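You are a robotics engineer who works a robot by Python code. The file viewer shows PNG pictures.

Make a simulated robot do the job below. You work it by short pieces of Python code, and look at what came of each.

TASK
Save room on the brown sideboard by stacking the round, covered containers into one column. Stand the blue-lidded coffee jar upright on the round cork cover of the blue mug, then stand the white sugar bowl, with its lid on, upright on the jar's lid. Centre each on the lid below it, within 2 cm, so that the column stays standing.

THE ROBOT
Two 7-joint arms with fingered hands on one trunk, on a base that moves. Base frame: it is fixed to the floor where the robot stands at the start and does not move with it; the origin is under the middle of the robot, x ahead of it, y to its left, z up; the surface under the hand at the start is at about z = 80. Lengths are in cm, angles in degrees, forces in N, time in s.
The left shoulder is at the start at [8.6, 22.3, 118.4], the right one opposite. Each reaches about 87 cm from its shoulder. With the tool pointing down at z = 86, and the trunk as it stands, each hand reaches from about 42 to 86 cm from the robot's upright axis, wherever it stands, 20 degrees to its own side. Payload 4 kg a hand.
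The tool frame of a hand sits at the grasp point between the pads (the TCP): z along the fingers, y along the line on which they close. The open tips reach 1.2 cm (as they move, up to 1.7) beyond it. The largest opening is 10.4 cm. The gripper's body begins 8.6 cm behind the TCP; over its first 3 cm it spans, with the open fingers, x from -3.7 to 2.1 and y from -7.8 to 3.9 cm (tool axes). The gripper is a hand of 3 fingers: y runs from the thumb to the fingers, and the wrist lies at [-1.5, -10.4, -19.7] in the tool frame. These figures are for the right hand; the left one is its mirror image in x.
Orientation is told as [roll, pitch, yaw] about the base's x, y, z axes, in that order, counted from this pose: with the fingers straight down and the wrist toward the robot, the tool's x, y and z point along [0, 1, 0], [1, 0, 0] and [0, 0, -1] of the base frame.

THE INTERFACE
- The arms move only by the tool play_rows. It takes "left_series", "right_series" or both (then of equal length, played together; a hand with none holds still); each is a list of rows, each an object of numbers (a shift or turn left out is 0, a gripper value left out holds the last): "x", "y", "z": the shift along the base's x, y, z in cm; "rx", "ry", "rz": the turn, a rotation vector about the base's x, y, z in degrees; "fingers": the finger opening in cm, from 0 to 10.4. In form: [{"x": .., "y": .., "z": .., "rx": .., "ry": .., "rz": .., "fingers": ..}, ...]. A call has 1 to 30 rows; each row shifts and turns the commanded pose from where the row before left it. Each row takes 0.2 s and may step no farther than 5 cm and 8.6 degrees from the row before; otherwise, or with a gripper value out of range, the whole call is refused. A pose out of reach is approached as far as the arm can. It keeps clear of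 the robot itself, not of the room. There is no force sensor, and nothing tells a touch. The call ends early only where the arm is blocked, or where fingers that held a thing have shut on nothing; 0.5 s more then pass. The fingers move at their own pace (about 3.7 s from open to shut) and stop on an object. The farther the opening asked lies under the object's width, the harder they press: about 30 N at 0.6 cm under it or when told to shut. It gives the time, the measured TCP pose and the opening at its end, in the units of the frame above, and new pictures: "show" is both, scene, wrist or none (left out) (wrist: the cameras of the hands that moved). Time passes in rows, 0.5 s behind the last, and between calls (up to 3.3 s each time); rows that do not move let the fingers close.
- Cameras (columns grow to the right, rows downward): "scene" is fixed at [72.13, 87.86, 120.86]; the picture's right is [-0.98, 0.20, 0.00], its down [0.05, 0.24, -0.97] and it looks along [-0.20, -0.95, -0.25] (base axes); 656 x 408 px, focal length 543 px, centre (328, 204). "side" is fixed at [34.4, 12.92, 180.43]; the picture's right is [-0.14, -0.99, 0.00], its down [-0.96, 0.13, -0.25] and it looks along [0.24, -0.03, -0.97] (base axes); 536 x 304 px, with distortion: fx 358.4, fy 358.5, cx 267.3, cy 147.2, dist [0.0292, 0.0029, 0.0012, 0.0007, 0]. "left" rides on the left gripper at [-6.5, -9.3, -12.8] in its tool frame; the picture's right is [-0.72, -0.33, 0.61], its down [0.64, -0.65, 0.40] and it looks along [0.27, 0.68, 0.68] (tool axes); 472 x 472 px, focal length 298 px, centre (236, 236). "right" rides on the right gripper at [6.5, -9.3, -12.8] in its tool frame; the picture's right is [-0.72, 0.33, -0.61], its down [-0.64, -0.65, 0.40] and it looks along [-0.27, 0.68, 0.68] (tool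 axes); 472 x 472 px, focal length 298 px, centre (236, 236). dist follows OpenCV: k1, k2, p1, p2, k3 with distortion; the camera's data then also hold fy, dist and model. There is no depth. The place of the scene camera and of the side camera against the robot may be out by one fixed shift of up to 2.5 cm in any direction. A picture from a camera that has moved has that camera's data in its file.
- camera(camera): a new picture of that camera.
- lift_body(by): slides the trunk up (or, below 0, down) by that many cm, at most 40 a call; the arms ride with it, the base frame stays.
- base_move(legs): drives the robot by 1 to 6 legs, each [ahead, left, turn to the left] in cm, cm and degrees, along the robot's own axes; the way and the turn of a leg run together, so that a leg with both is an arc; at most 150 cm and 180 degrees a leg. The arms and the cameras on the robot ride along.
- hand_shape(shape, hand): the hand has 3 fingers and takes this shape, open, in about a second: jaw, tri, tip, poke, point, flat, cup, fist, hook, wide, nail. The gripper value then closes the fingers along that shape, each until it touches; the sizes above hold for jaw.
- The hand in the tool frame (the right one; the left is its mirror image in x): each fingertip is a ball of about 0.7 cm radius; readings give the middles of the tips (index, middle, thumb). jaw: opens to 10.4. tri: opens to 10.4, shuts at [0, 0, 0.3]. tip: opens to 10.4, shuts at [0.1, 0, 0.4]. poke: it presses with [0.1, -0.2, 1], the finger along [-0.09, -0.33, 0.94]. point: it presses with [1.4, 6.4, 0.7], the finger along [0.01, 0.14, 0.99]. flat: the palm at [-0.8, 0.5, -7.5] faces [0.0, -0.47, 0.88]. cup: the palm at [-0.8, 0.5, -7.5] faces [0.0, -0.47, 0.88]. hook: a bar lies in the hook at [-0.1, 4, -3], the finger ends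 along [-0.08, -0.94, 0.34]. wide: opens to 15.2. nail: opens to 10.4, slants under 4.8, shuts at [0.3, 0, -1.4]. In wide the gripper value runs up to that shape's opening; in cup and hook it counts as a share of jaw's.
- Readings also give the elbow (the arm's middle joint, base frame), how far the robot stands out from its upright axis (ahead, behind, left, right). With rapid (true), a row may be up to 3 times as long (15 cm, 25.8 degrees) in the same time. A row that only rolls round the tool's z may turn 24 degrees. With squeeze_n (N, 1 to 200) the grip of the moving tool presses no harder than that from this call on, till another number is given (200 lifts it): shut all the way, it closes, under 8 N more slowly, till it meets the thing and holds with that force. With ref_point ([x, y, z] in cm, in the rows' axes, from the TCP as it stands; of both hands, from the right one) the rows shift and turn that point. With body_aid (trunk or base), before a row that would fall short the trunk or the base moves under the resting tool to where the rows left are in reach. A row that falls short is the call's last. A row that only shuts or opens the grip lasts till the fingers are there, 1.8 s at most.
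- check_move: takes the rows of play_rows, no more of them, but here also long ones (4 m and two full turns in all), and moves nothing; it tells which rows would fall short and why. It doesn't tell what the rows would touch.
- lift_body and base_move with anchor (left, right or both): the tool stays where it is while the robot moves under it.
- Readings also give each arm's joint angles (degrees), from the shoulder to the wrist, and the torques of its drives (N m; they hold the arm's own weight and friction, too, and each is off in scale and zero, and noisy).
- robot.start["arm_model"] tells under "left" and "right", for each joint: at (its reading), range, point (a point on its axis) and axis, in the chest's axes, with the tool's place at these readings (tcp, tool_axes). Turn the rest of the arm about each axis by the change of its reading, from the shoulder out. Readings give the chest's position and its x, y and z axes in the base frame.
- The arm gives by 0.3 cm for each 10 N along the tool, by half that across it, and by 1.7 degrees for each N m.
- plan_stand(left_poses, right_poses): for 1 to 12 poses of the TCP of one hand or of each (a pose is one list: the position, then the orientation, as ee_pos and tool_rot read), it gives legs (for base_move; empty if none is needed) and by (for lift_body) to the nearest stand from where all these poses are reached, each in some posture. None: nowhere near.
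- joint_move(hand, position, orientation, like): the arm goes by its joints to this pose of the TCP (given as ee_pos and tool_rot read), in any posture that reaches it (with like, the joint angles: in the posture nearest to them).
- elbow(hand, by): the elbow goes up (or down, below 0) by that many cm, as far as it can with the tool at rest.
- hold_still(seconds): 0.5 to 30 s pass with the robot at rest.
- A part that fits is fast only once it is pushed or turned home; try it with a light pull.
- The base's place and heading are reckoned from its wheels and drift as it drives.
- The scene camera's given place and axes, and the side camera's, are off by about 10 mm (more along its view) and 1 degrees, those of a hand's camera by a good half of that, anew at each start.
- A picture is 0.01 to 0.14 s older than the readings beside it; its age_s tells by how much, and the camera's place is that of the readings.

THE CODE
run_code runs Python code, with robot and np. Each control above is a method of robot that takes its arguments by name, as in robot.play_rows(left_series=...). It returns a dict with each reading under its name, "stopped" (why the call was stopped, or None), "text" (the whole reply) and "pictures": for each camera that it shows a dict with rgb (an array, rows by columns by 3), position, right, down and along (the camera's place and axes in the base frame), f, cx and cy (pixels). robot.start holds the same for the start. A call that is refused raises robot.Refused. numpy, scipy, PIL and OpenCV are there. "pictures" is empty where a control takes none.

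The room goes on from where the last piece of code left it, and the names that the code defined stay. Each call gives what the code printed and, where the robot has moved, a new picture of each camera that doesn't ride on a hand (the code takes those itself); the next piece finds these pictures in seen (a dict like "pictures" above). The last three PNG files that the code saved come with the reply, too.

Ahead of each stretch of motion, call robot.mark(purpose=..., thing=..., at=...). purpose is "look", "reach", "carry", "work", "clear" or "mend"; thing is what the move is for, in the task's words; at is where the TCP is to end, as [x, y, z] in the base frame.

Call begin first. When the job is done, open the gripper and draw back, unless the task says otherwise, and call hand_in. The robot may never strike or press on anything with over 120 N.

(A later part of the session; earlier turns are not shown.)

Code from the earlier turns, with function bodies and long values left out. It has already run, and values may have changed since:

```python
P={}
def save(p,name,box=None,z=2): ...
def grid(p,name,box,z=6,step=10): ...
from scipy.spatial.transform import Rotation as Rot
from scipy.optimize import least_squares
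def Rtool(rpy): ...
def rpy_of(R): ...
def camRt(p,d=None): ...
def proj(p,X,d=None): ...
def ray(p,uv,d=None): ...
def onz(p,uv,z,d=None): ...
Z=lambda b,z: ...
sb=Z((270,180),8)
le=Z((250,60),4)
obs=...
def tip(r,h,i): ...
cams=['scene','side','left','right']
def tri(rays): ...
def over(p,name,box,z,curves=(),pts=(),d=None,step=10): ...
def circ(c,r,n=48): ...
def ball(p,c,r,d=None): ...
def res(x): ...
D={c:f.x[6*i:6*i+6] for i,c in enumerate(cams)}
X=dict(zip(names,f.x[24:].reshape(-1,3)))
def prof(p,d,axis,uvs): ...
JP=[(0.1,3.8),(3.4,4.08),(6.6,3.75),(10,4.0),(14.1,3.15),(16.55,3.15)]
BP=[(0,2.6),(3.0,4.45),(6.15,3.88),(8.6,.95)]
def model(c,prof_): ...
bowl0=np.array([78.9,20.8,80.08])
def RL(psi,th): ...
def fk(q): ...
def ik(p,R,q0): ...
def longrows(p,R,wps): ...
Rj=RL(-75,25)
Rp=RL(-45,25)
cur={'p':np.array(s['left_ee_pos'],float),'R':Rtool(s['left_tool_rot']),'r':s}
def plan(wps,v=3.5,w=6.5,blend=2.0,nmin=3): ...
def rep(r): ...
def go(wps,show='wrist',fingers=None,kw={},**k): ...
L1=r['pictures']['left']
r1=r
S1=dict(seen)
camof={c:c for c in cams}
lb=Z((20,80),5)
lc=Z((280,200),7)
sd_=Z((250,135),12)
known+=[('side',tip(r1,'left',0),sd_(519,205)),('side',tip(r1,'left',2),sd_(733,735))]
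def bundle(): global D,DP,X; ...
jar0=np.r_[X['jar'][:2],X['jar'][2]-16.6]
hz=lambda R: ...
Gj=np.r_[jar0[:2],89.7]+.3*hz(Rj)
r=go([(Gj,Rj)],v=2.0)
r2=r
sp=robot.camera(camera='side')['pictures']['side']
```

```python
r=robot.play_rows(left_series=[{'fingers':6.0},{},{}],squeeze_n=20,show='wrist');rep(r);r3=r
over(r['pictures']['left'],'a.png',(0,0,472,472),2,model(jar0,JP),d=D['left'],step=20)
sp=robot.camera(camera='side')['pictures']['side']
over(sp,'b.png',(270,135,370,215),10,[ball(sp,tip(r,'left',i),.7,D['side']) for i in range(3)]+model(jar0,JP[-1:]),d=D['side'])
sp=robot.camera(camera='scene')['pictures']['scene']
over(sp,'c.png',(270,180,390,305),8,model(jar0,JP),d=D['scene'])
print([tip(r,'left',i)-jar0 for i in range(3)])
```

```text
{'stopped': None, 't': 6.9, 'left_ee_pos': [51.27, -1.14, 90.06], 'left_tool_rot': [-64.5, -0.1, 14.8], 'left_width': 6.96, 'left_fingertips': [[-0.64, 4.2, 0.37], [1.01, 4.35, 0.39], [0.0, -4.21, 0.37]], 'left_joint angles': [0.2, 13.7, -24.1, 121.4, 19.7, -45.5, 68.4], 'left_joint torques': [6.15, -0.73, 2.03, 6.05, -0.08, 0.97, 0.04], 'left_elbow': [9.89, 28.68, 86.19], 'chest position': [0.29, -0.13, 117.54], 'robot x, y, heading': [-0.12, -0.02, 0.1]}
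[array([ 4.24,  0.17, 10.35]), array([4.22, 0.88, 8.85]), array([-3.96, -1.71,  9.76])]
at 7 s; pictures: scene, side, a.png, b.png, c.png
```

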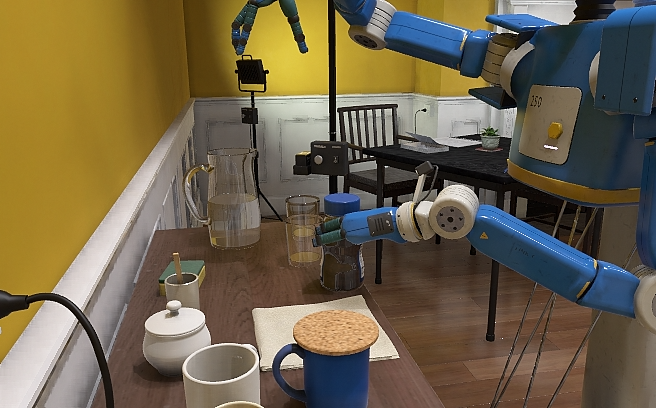

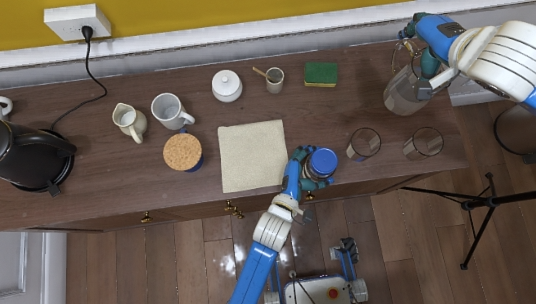

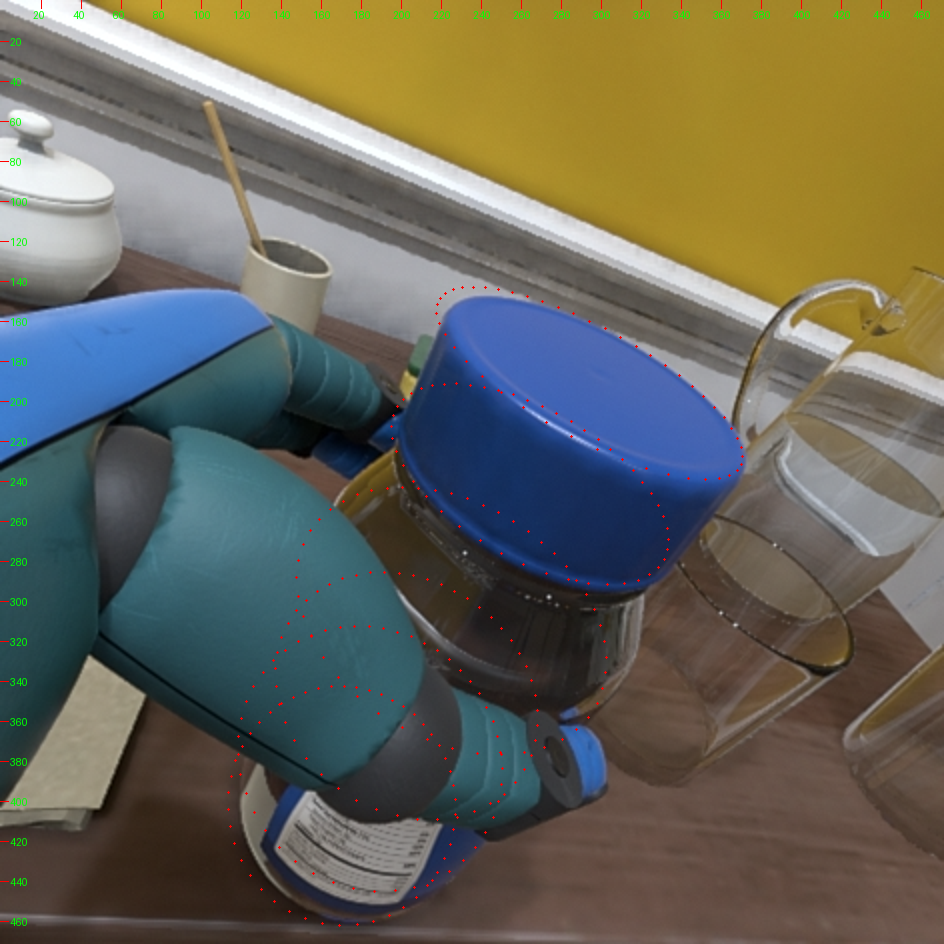

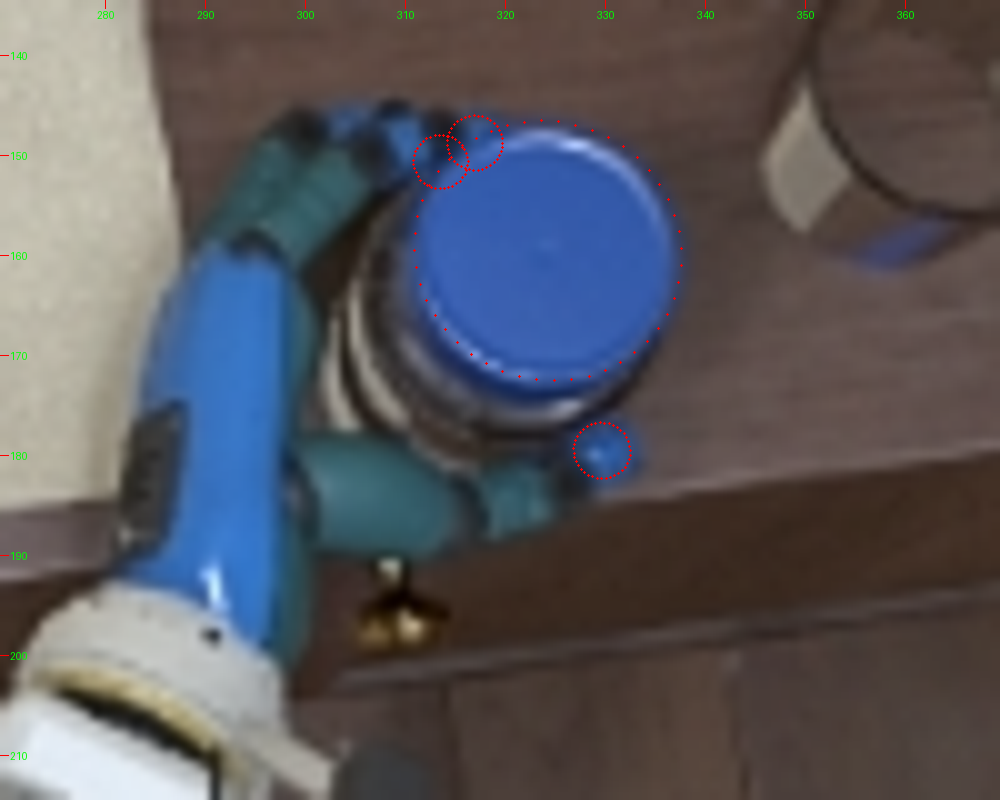

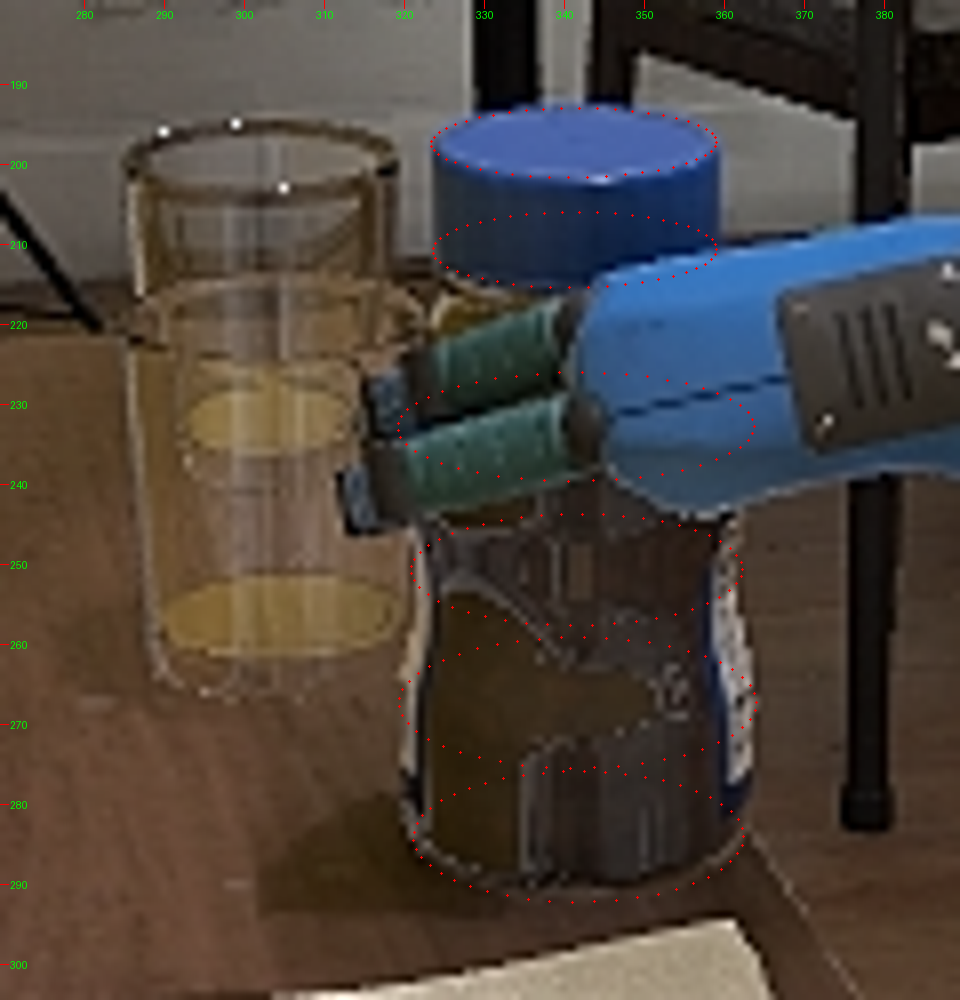

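```python
r=robot.camera(camera='left');print(r['text']);L3=r['pictures']['left']
save(L3,'a.png')
a=np.abs(L3['rgb'].astype(int)-r3['pictures']['left']['rgb'].astype(int)).clip(0,60)*4
save({'rgb':a},'b.png')
```

```text
taken
at 7 s; pictures: a.png, b.png
```

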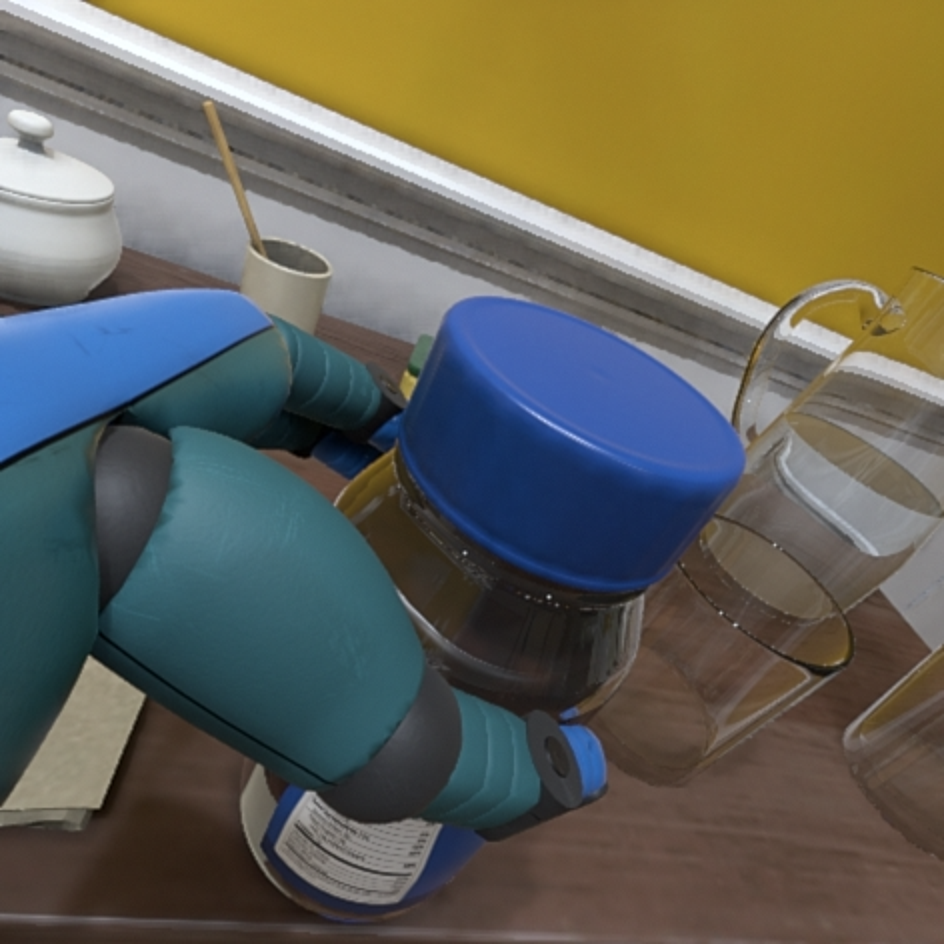

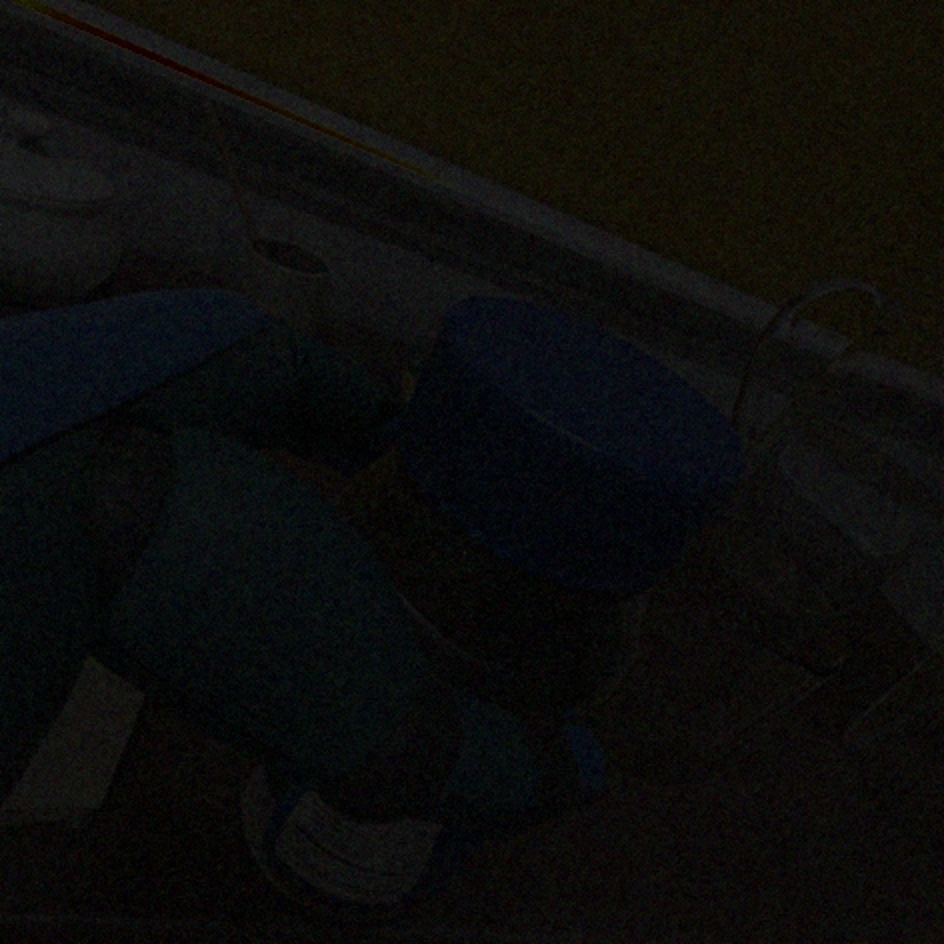

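```python
cork=X['cork'].copy()
def pose(r): return np.array(r['left_ee_pos']),Rtool(r['left_tool_rot'])
pg,Rg=pose(r3); jar_t=Rg.T@(jar0-pg); up_t=Rg.T@np.array([0,0,1.])
Rz=Rot.from_euler('z',30,degrees=True).as_matrix()
Pj=cork+Rz@(Gj-jar0);print(Pj)
robot.mark(purpose='carry',thing='blue-lidded coffee jar',at=[float(a) for a in Pj])
r=go([(Gj+[0,0,5],Rj)],v=2.5);r4=r
def held(r,base_t,up_t,prof_):
    p,R=pose(r);b=p+R@base_t;u=R@up_t;a=np.cross(u,[1,0,0]);a/=np.linalg.norm(a);c=np.cross(u,a);an=np.linspace(0,2*np.pi,48)
    print('base',b,'up',u*57.3)
    return [b+u*h+rr*(np.outer(np.cos(an),a)+np.outer(np.sin(an),c)) for h,rr in prof_]
cv=held(r,jar_t,up_t,JP)
over(r['pictures']['left'],'a.png',(0,0,472,472),2,cv,d=D['left'],step=20)
sp=robot.camera(camera='scene')['pictures']['scene']
over(sp,'c.png',(270,150,390,305),7,cv,d=D['scene'])
```

```text
[60.05 33.64 99.28]
{'stopped': None, 't': 8.2, 'left_ee_pos': [51.22, -1.01, 95.03], 'left_tool_rot': [-64.8, -0.1, 15.1], 'left_width': 7.03, 'left_fingertips': [[-0.49, 4.18, 0.39], [1.01, 4.35, 0.39], [0.0, -4.21, 0.37]], 'left_joint angles': [3.4, 12.3, -22.0, 127.3, 19.1, -54.5, 70.9], 'left_joint torques': [8.84, -1.88, 1.93, 8.21, 0.18, 1.99, 0.23], 'left_elbow': [11.76, 28.24, 86.32], 'chest position': [0.51, -0.13, 117.57], 'robot x, y, heading': [-0.12, -0.02, 0.1]}
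aim [51.32 -1.12 94.7 ] [-65.   0.  15.] 4 rows
base [51.2  -0.75 85.11] up [-0.08  0.29 57.3 ]
at 8 s; pictures: scene, side, a.png, c.png
```

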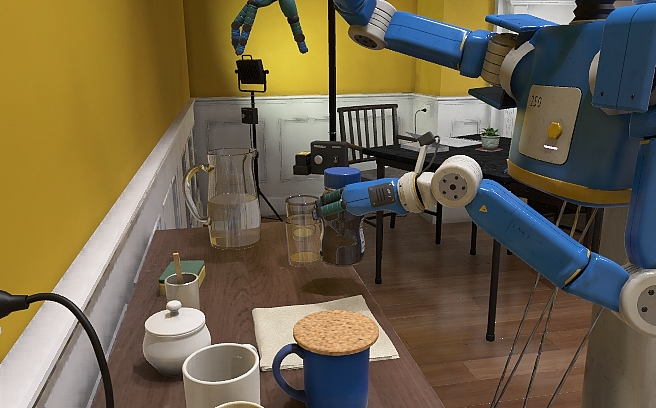

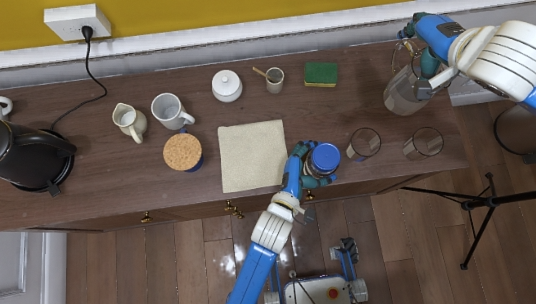

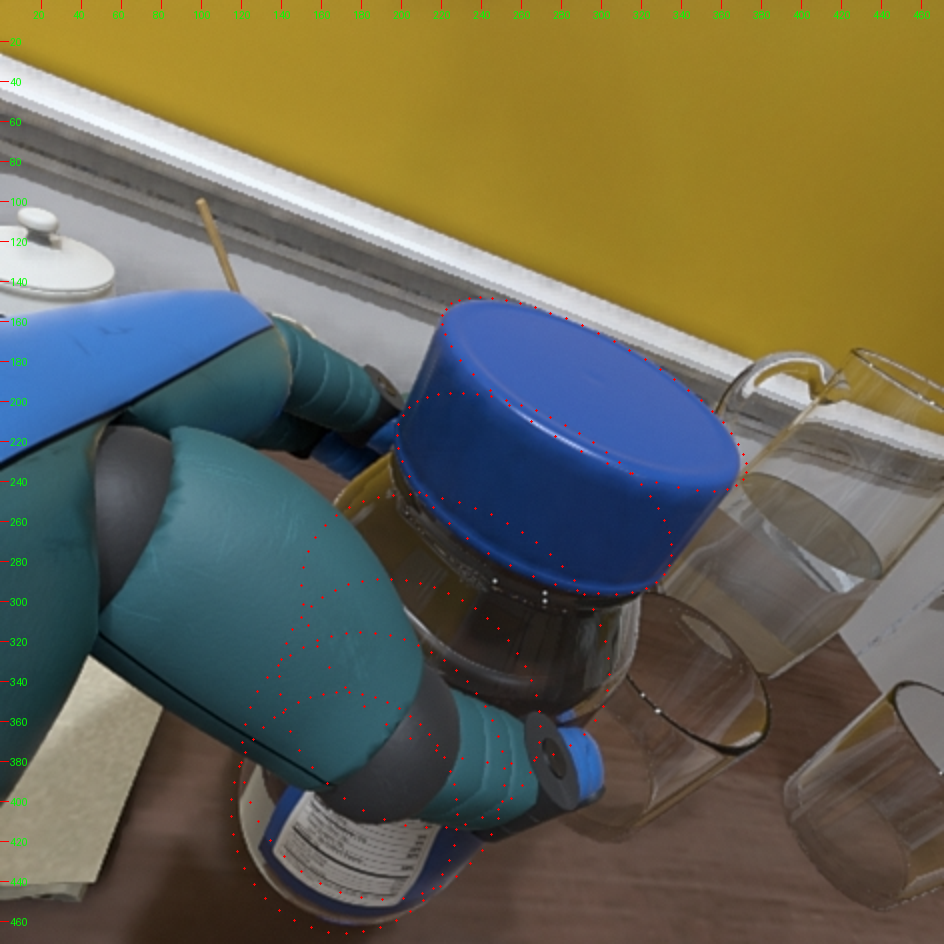

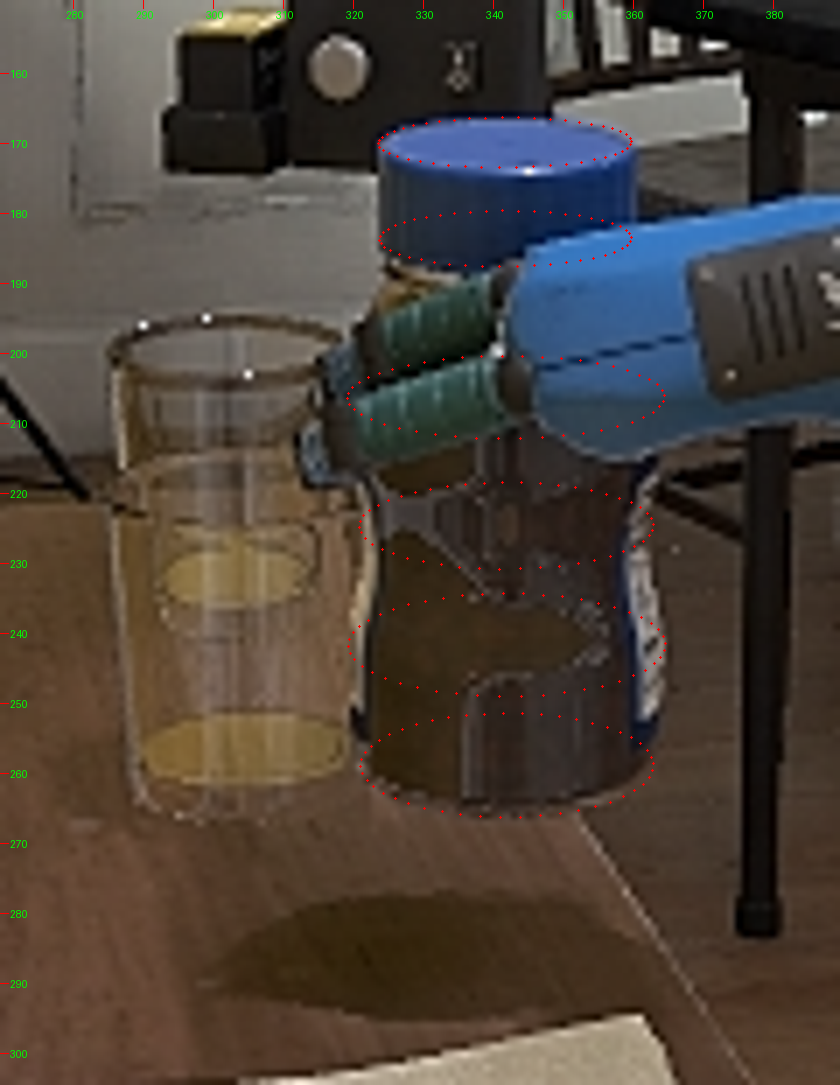

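```python
r=go([([53,5,104],RL(-69,25)),(Pj+[-.5,-2,4.7],Rp),(Pj+[0,0,2],Rp)],v=3,blend=2.0);r5=r
cv=held(r,jar_t,up_t,JP)+[circ(cork,5)]
over(r['pictures']['left'],'a.png',(0,0,472,472),2,cv,d=D['left'],step=20)
sp=robot.camera(camera='scene')['pictures']['scene'];sc5=sp
over(sp,'c.png',(260,160,420,370),6,cv,d=D['scene'])
sp=robot.camera(camera='side')['pictures']['side'];si5=sp
over(sp,'b.png',(120,95,230,195),10,cv,d=D['side'])
```

```text
{'stopped': None, 't': 12.8, 'left_ee_pos': [59.89, 33.61, 101.6], 'left_tool_rot': [-64.6, 0.0, 45.3], 'left_width': 7.19, 'left_fingertips': [[-0.71, 4.15, 0.39], [1.01, 4.35, 0.39], [0.0, -4.21, 0.37]], 'left_joint angles': [6.1, 25.7, 19.2, 120.3, 36.0, -61.2, 69.1], 'left_joint torques': [10.98, 7.28, 3.58, 6.81, 0.38, 2.02, 0.2], 'left_elbow': [13.38, 37.05, 89.86], 'chest position': [0.42, -0.02, 117.6], 'robot x, y, heading': [-0.12, -0.02, 0.1]}
aim [ 60.05  33.64 101.28] [-65.   0.  45.] 17 rows
base [59.71 33.84 91.68] up [-0.    0.14 57.3 ]
at 13 s; pictures: scene, side, a.png, c.png, b.png
```

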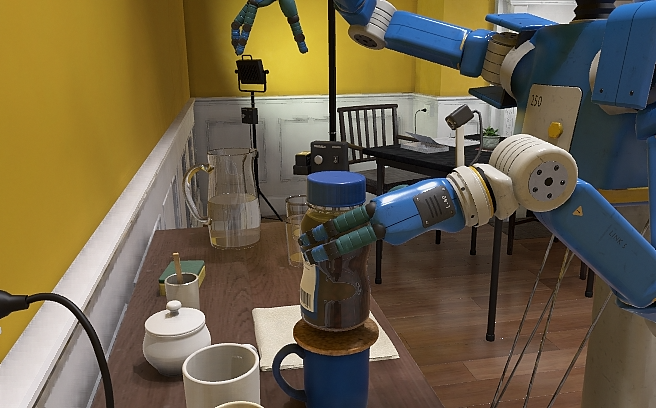

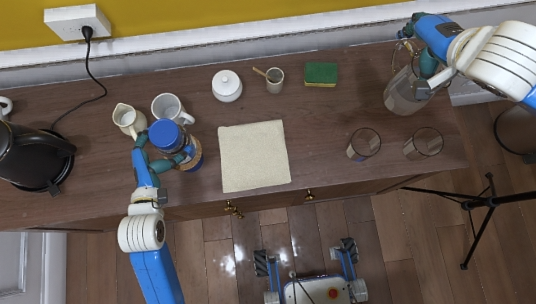

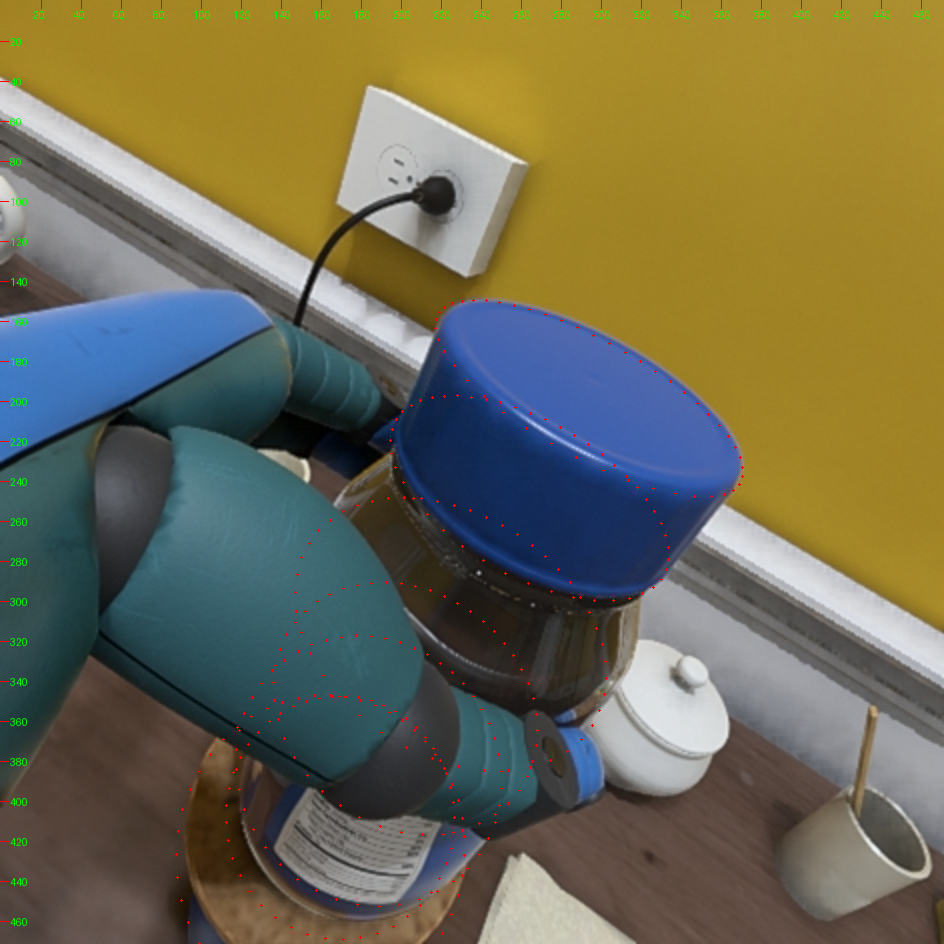

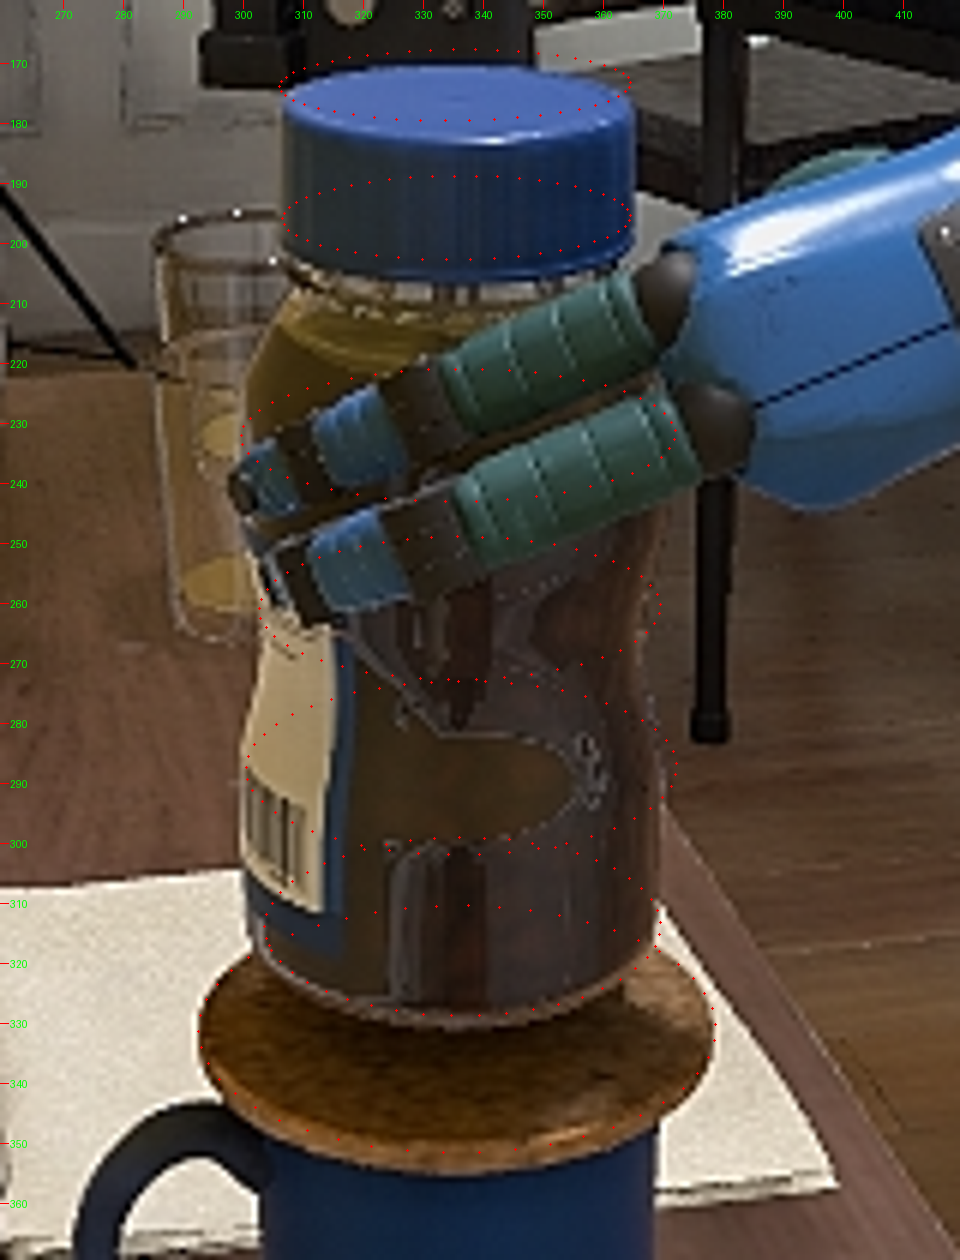

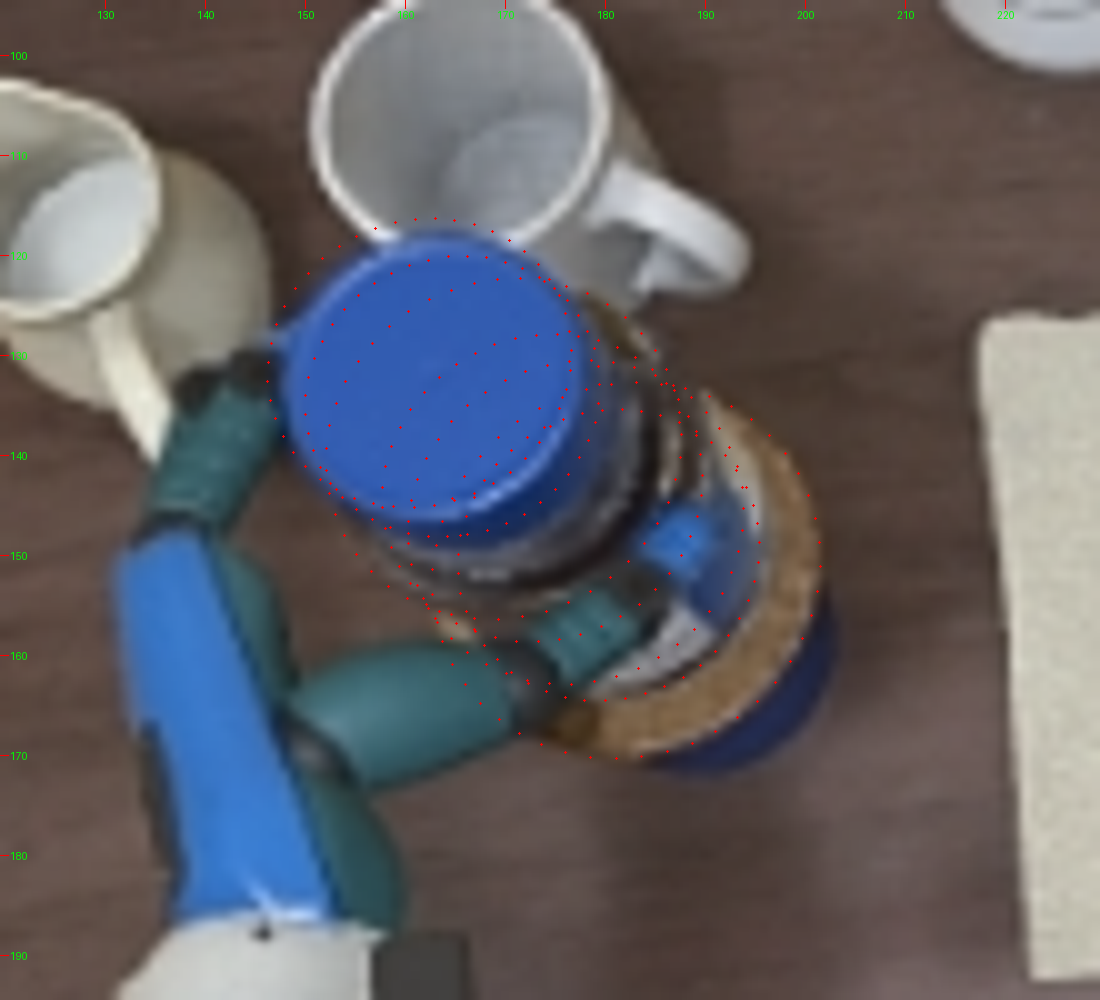

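```python
r=go([(Pj+[.05,0,.1],Rp)],v=.8);r6=r
cv=held(r,jar_t,up_t,JP)+[circ(cork,5)]
over(r['pictures']['left'],'a.png',(0,0,472,472),2,cv,d=D['left'],step=20)
sp=robot.camera(camera='scene')['pictures']['scene'];sc6=sp
over(sp,'c.png',(260,160,420,370),6,cv[-1:],d=D['scene'])
```

```text
{'stopped': None, 't': 14.2, 'left_ee_pos': [60.07, 33.61, 100.1], 'left_tool_rot': [-64.7, -0.4, 45.4], 'left_width': 7.24, 'left_fingertips': [[-0.7, 4.2, 0.39], [1.01, 4.35, 0.39], [-0.24, -4.33, 0.3]], 'left_joint angles': [4.3, 25.4, 18.2, 119.2, 35.9, -57.9, 68.2], 'left_joint torques': [7.18, 6.86, 1.68, 3.99, 0.21, 0.28, -0.05], 'left_elbow': [12.48, 37.05, 89.54], 'chest position': [0.3, 0.13, 117.67], 'robot x, y, heading': [-0.11, -0.02, 0.1]}
aim [60.1  33.64 99.38] [-65.   0.  45.] 5 rows
base [59.95 33.88 90.18] up [-0.35 -0.07 57.3 ]
at 14 s; pictures: scene, side, a.png, c.png
```

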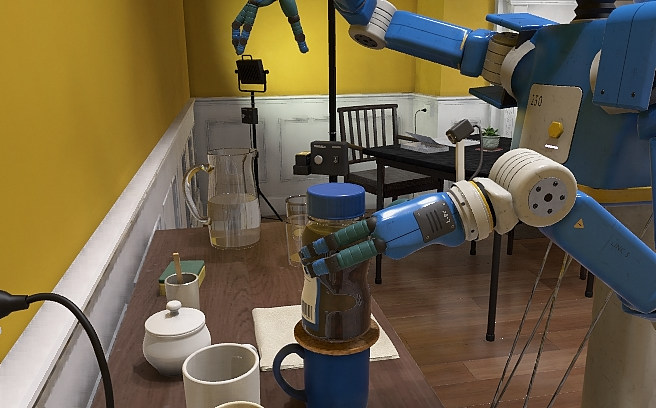

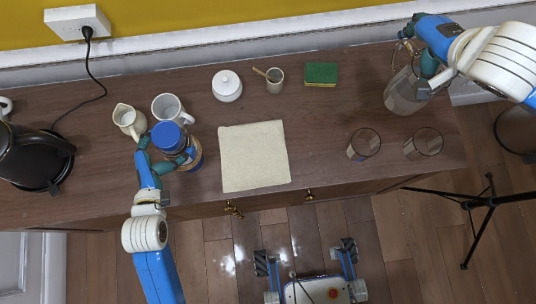

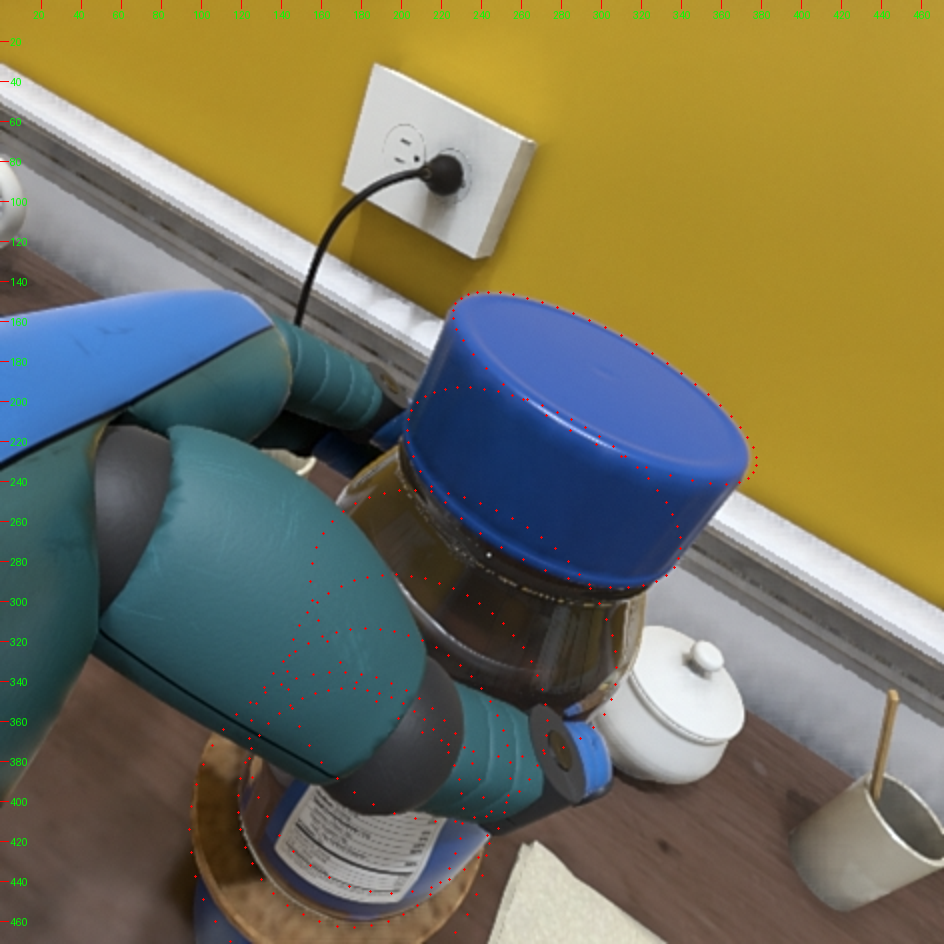

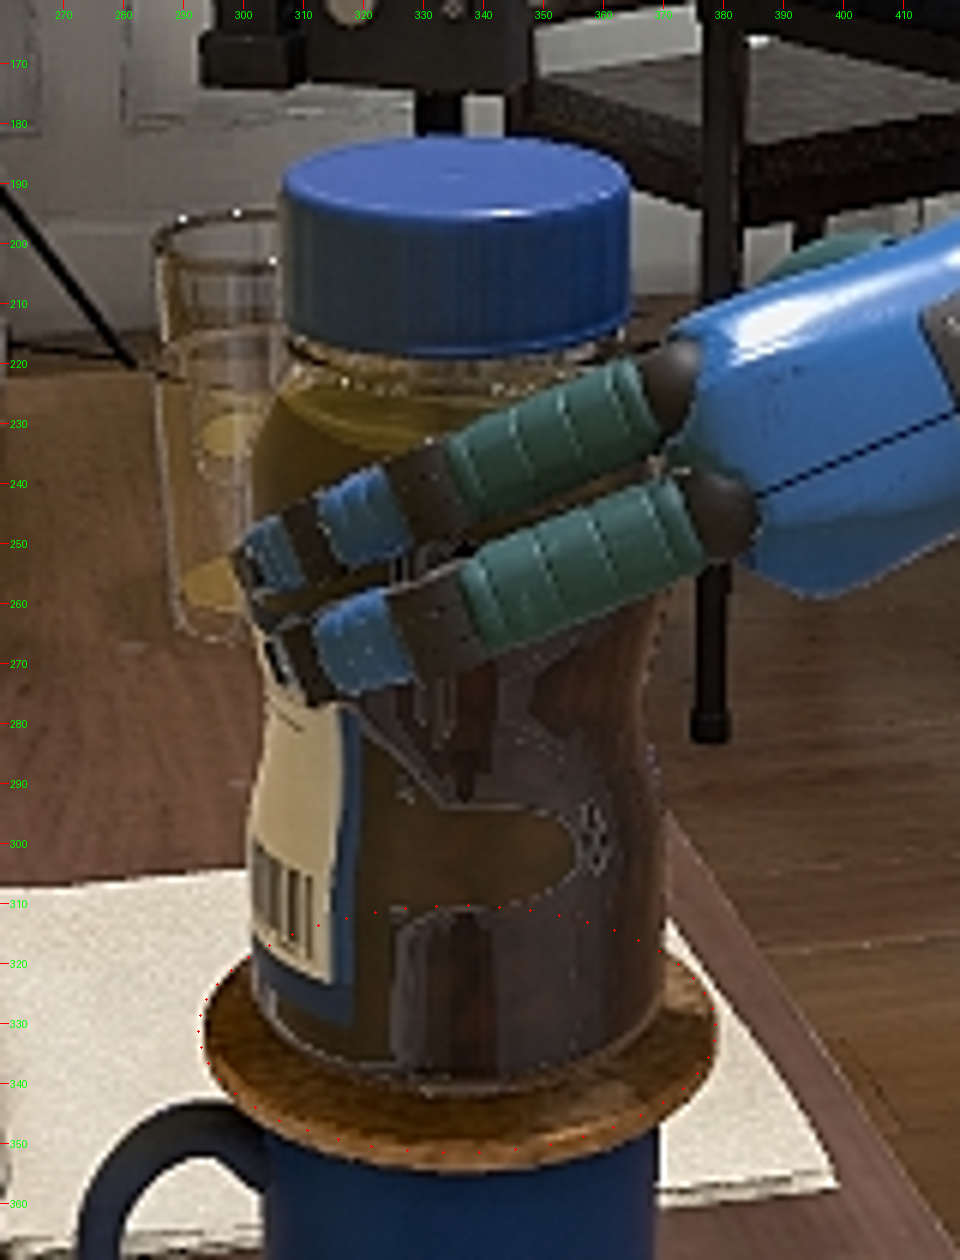

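```python
robot.mark(purpose='clear',thing='blue-lidded coffee jar',at=[float(a) for a in cur['p']])
r=robot.play_rows(left_series=[{'fingers':10.4}],show='wrist');rep(r);r7=r
P['L2']=r2['pictures']['left'];P['L5']=r5['pictures']['left'];camof.update(L2='left',L5='left')
over(P['L2'],'a.png',(0,40,180,170),7,[],[X[n] for n in['knob','stick','cup','blid']],d=D['left'])
over(P['L5'],'b.png',(230,310,472,472),6,[],[X[n] for n in['knob','stick','cup','blid','knot','c1']],d=D['left'])
sp=robot.camera(camera='scene')['pictures']['scene'];sc7=sp
over(sp,'c.png',(260,160,420,370),6,[circ(cork,5)]+[ball(sp,tip(r,'left',i),.7,D['scene']) for i in range(3)],d=D['scene'])
```

```text
{'stopped': None, 't': 16.3, 'left_ee_pos': [60.02, 33.66, 99.77], 'left_tool_rot': [-64.6, -0.2, 45.4], 'left_width': 9.71, 'left_fingertips': [[-0.64, 5.91, 0.3], [1.06, 5.89, 0.35], [-0.05, -5.96, 0.2]], 'left_joint angles': [4.3, 25.4, 18.1, 118.9, 36.0, -57.8, 68.1], 'left_joint torques': [8.61, 7.23, 3.05, 4.54, 0.14, 0.84, 0.01], 'left_elbow': [12.36, 37.15, 89.23], 'chest position': [0.31, 0.12, 117.66], 'robot x, y, heading': [-0.12, -0.02, 0.1]}
at 18 s; pictures: scene, side, a.png, b.png, c.png
```

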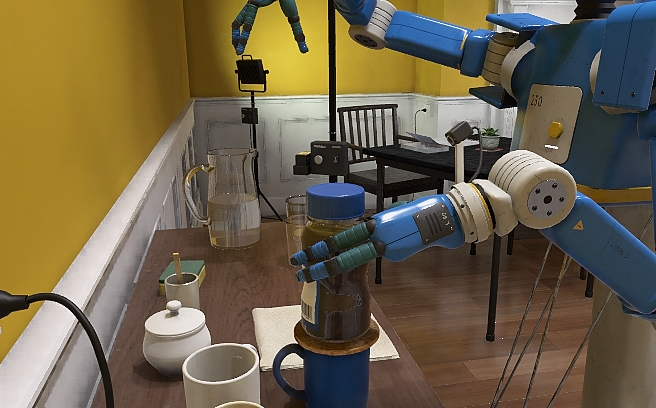

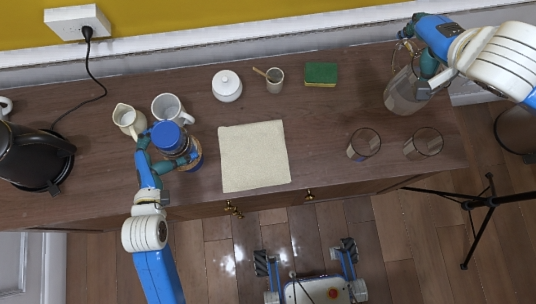

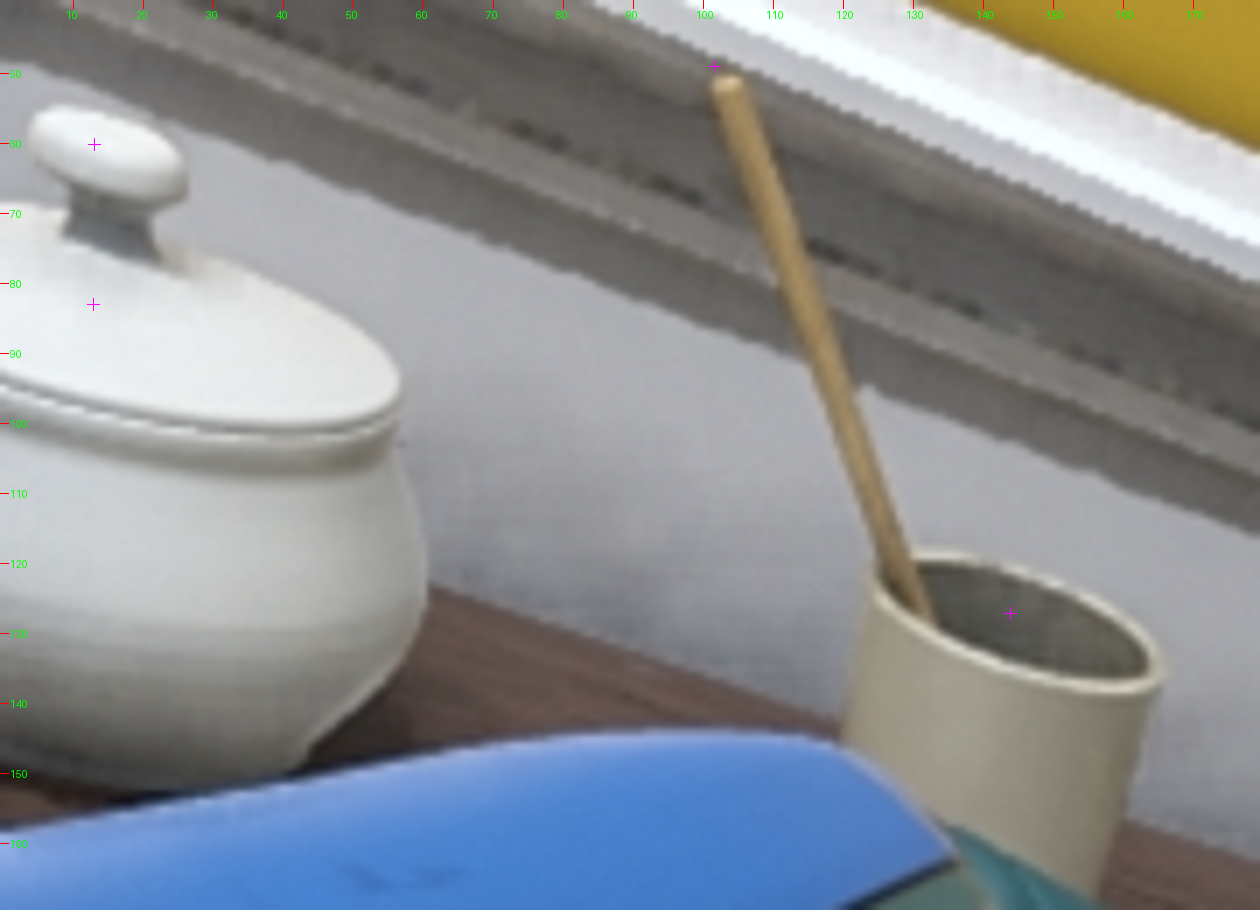

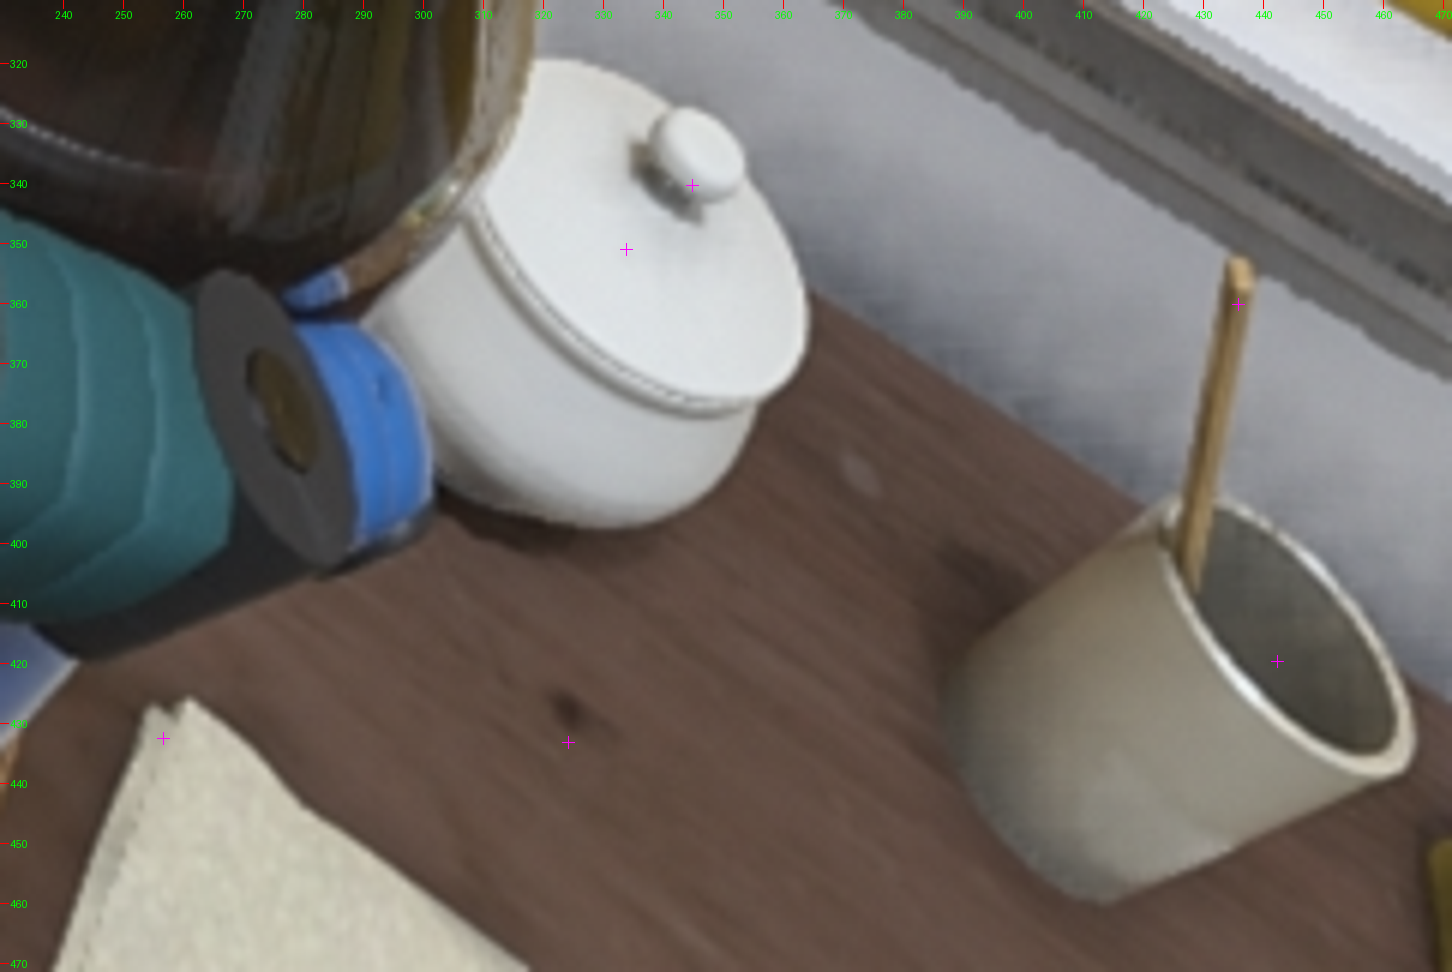

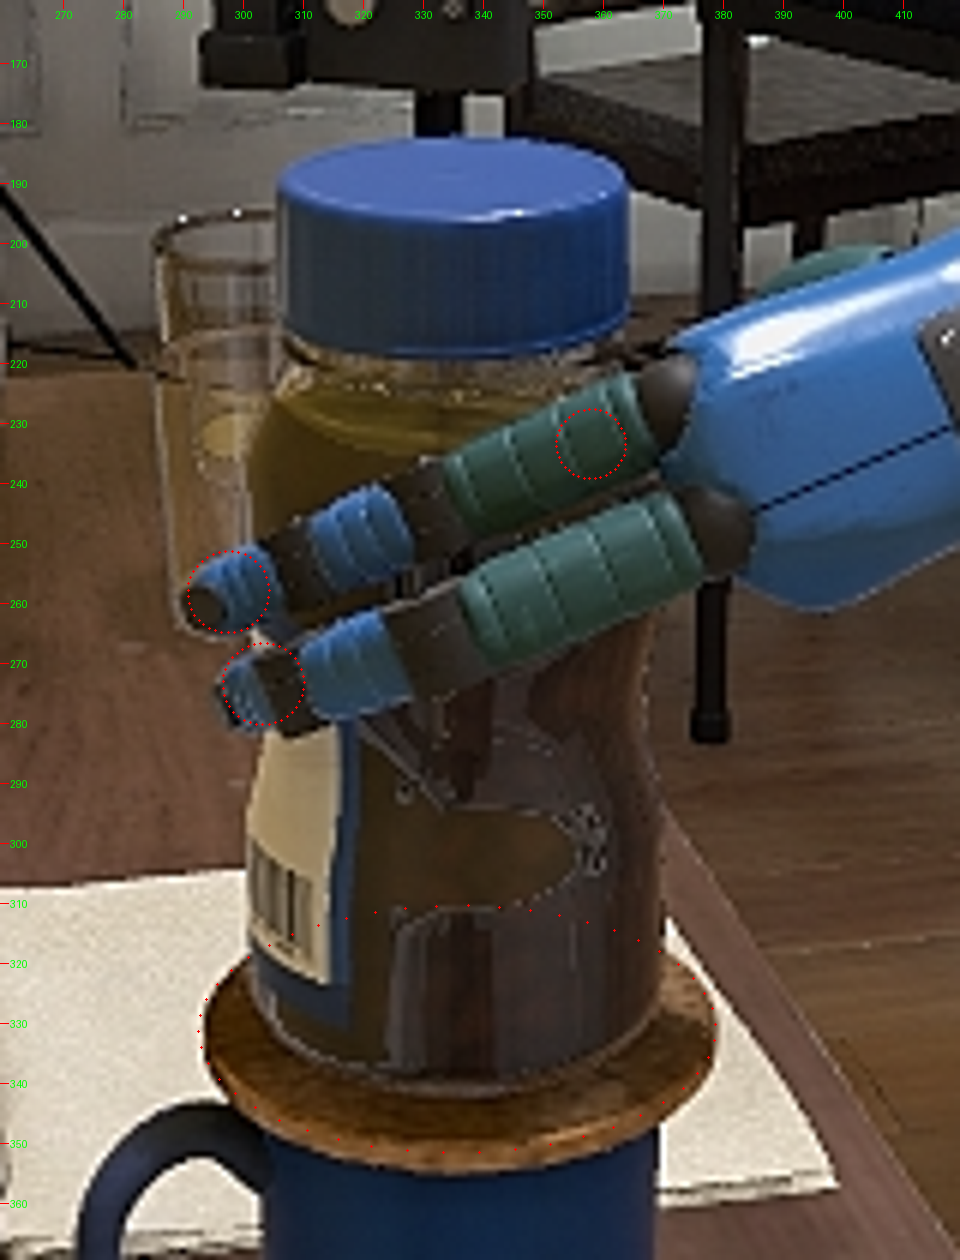

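```python
P['L7']=robot.camera(camera='left')['pictures']['left'];camof['L7']='left';si7=seen['side']
over(P['L7'],'a.png',(190,130,472,472),4,[],[X[n] for n in['knob','stick','cup','blid','knot','c1']],d=D['left'])
over(si7,'b.png',(120,95,230,195),10,[ball(si7,tip(r7,'left',i),.7,D['side']) for i in range(3)],d=D['side'])
```

```text
at 20 s; pictures: a.png, b.png
```

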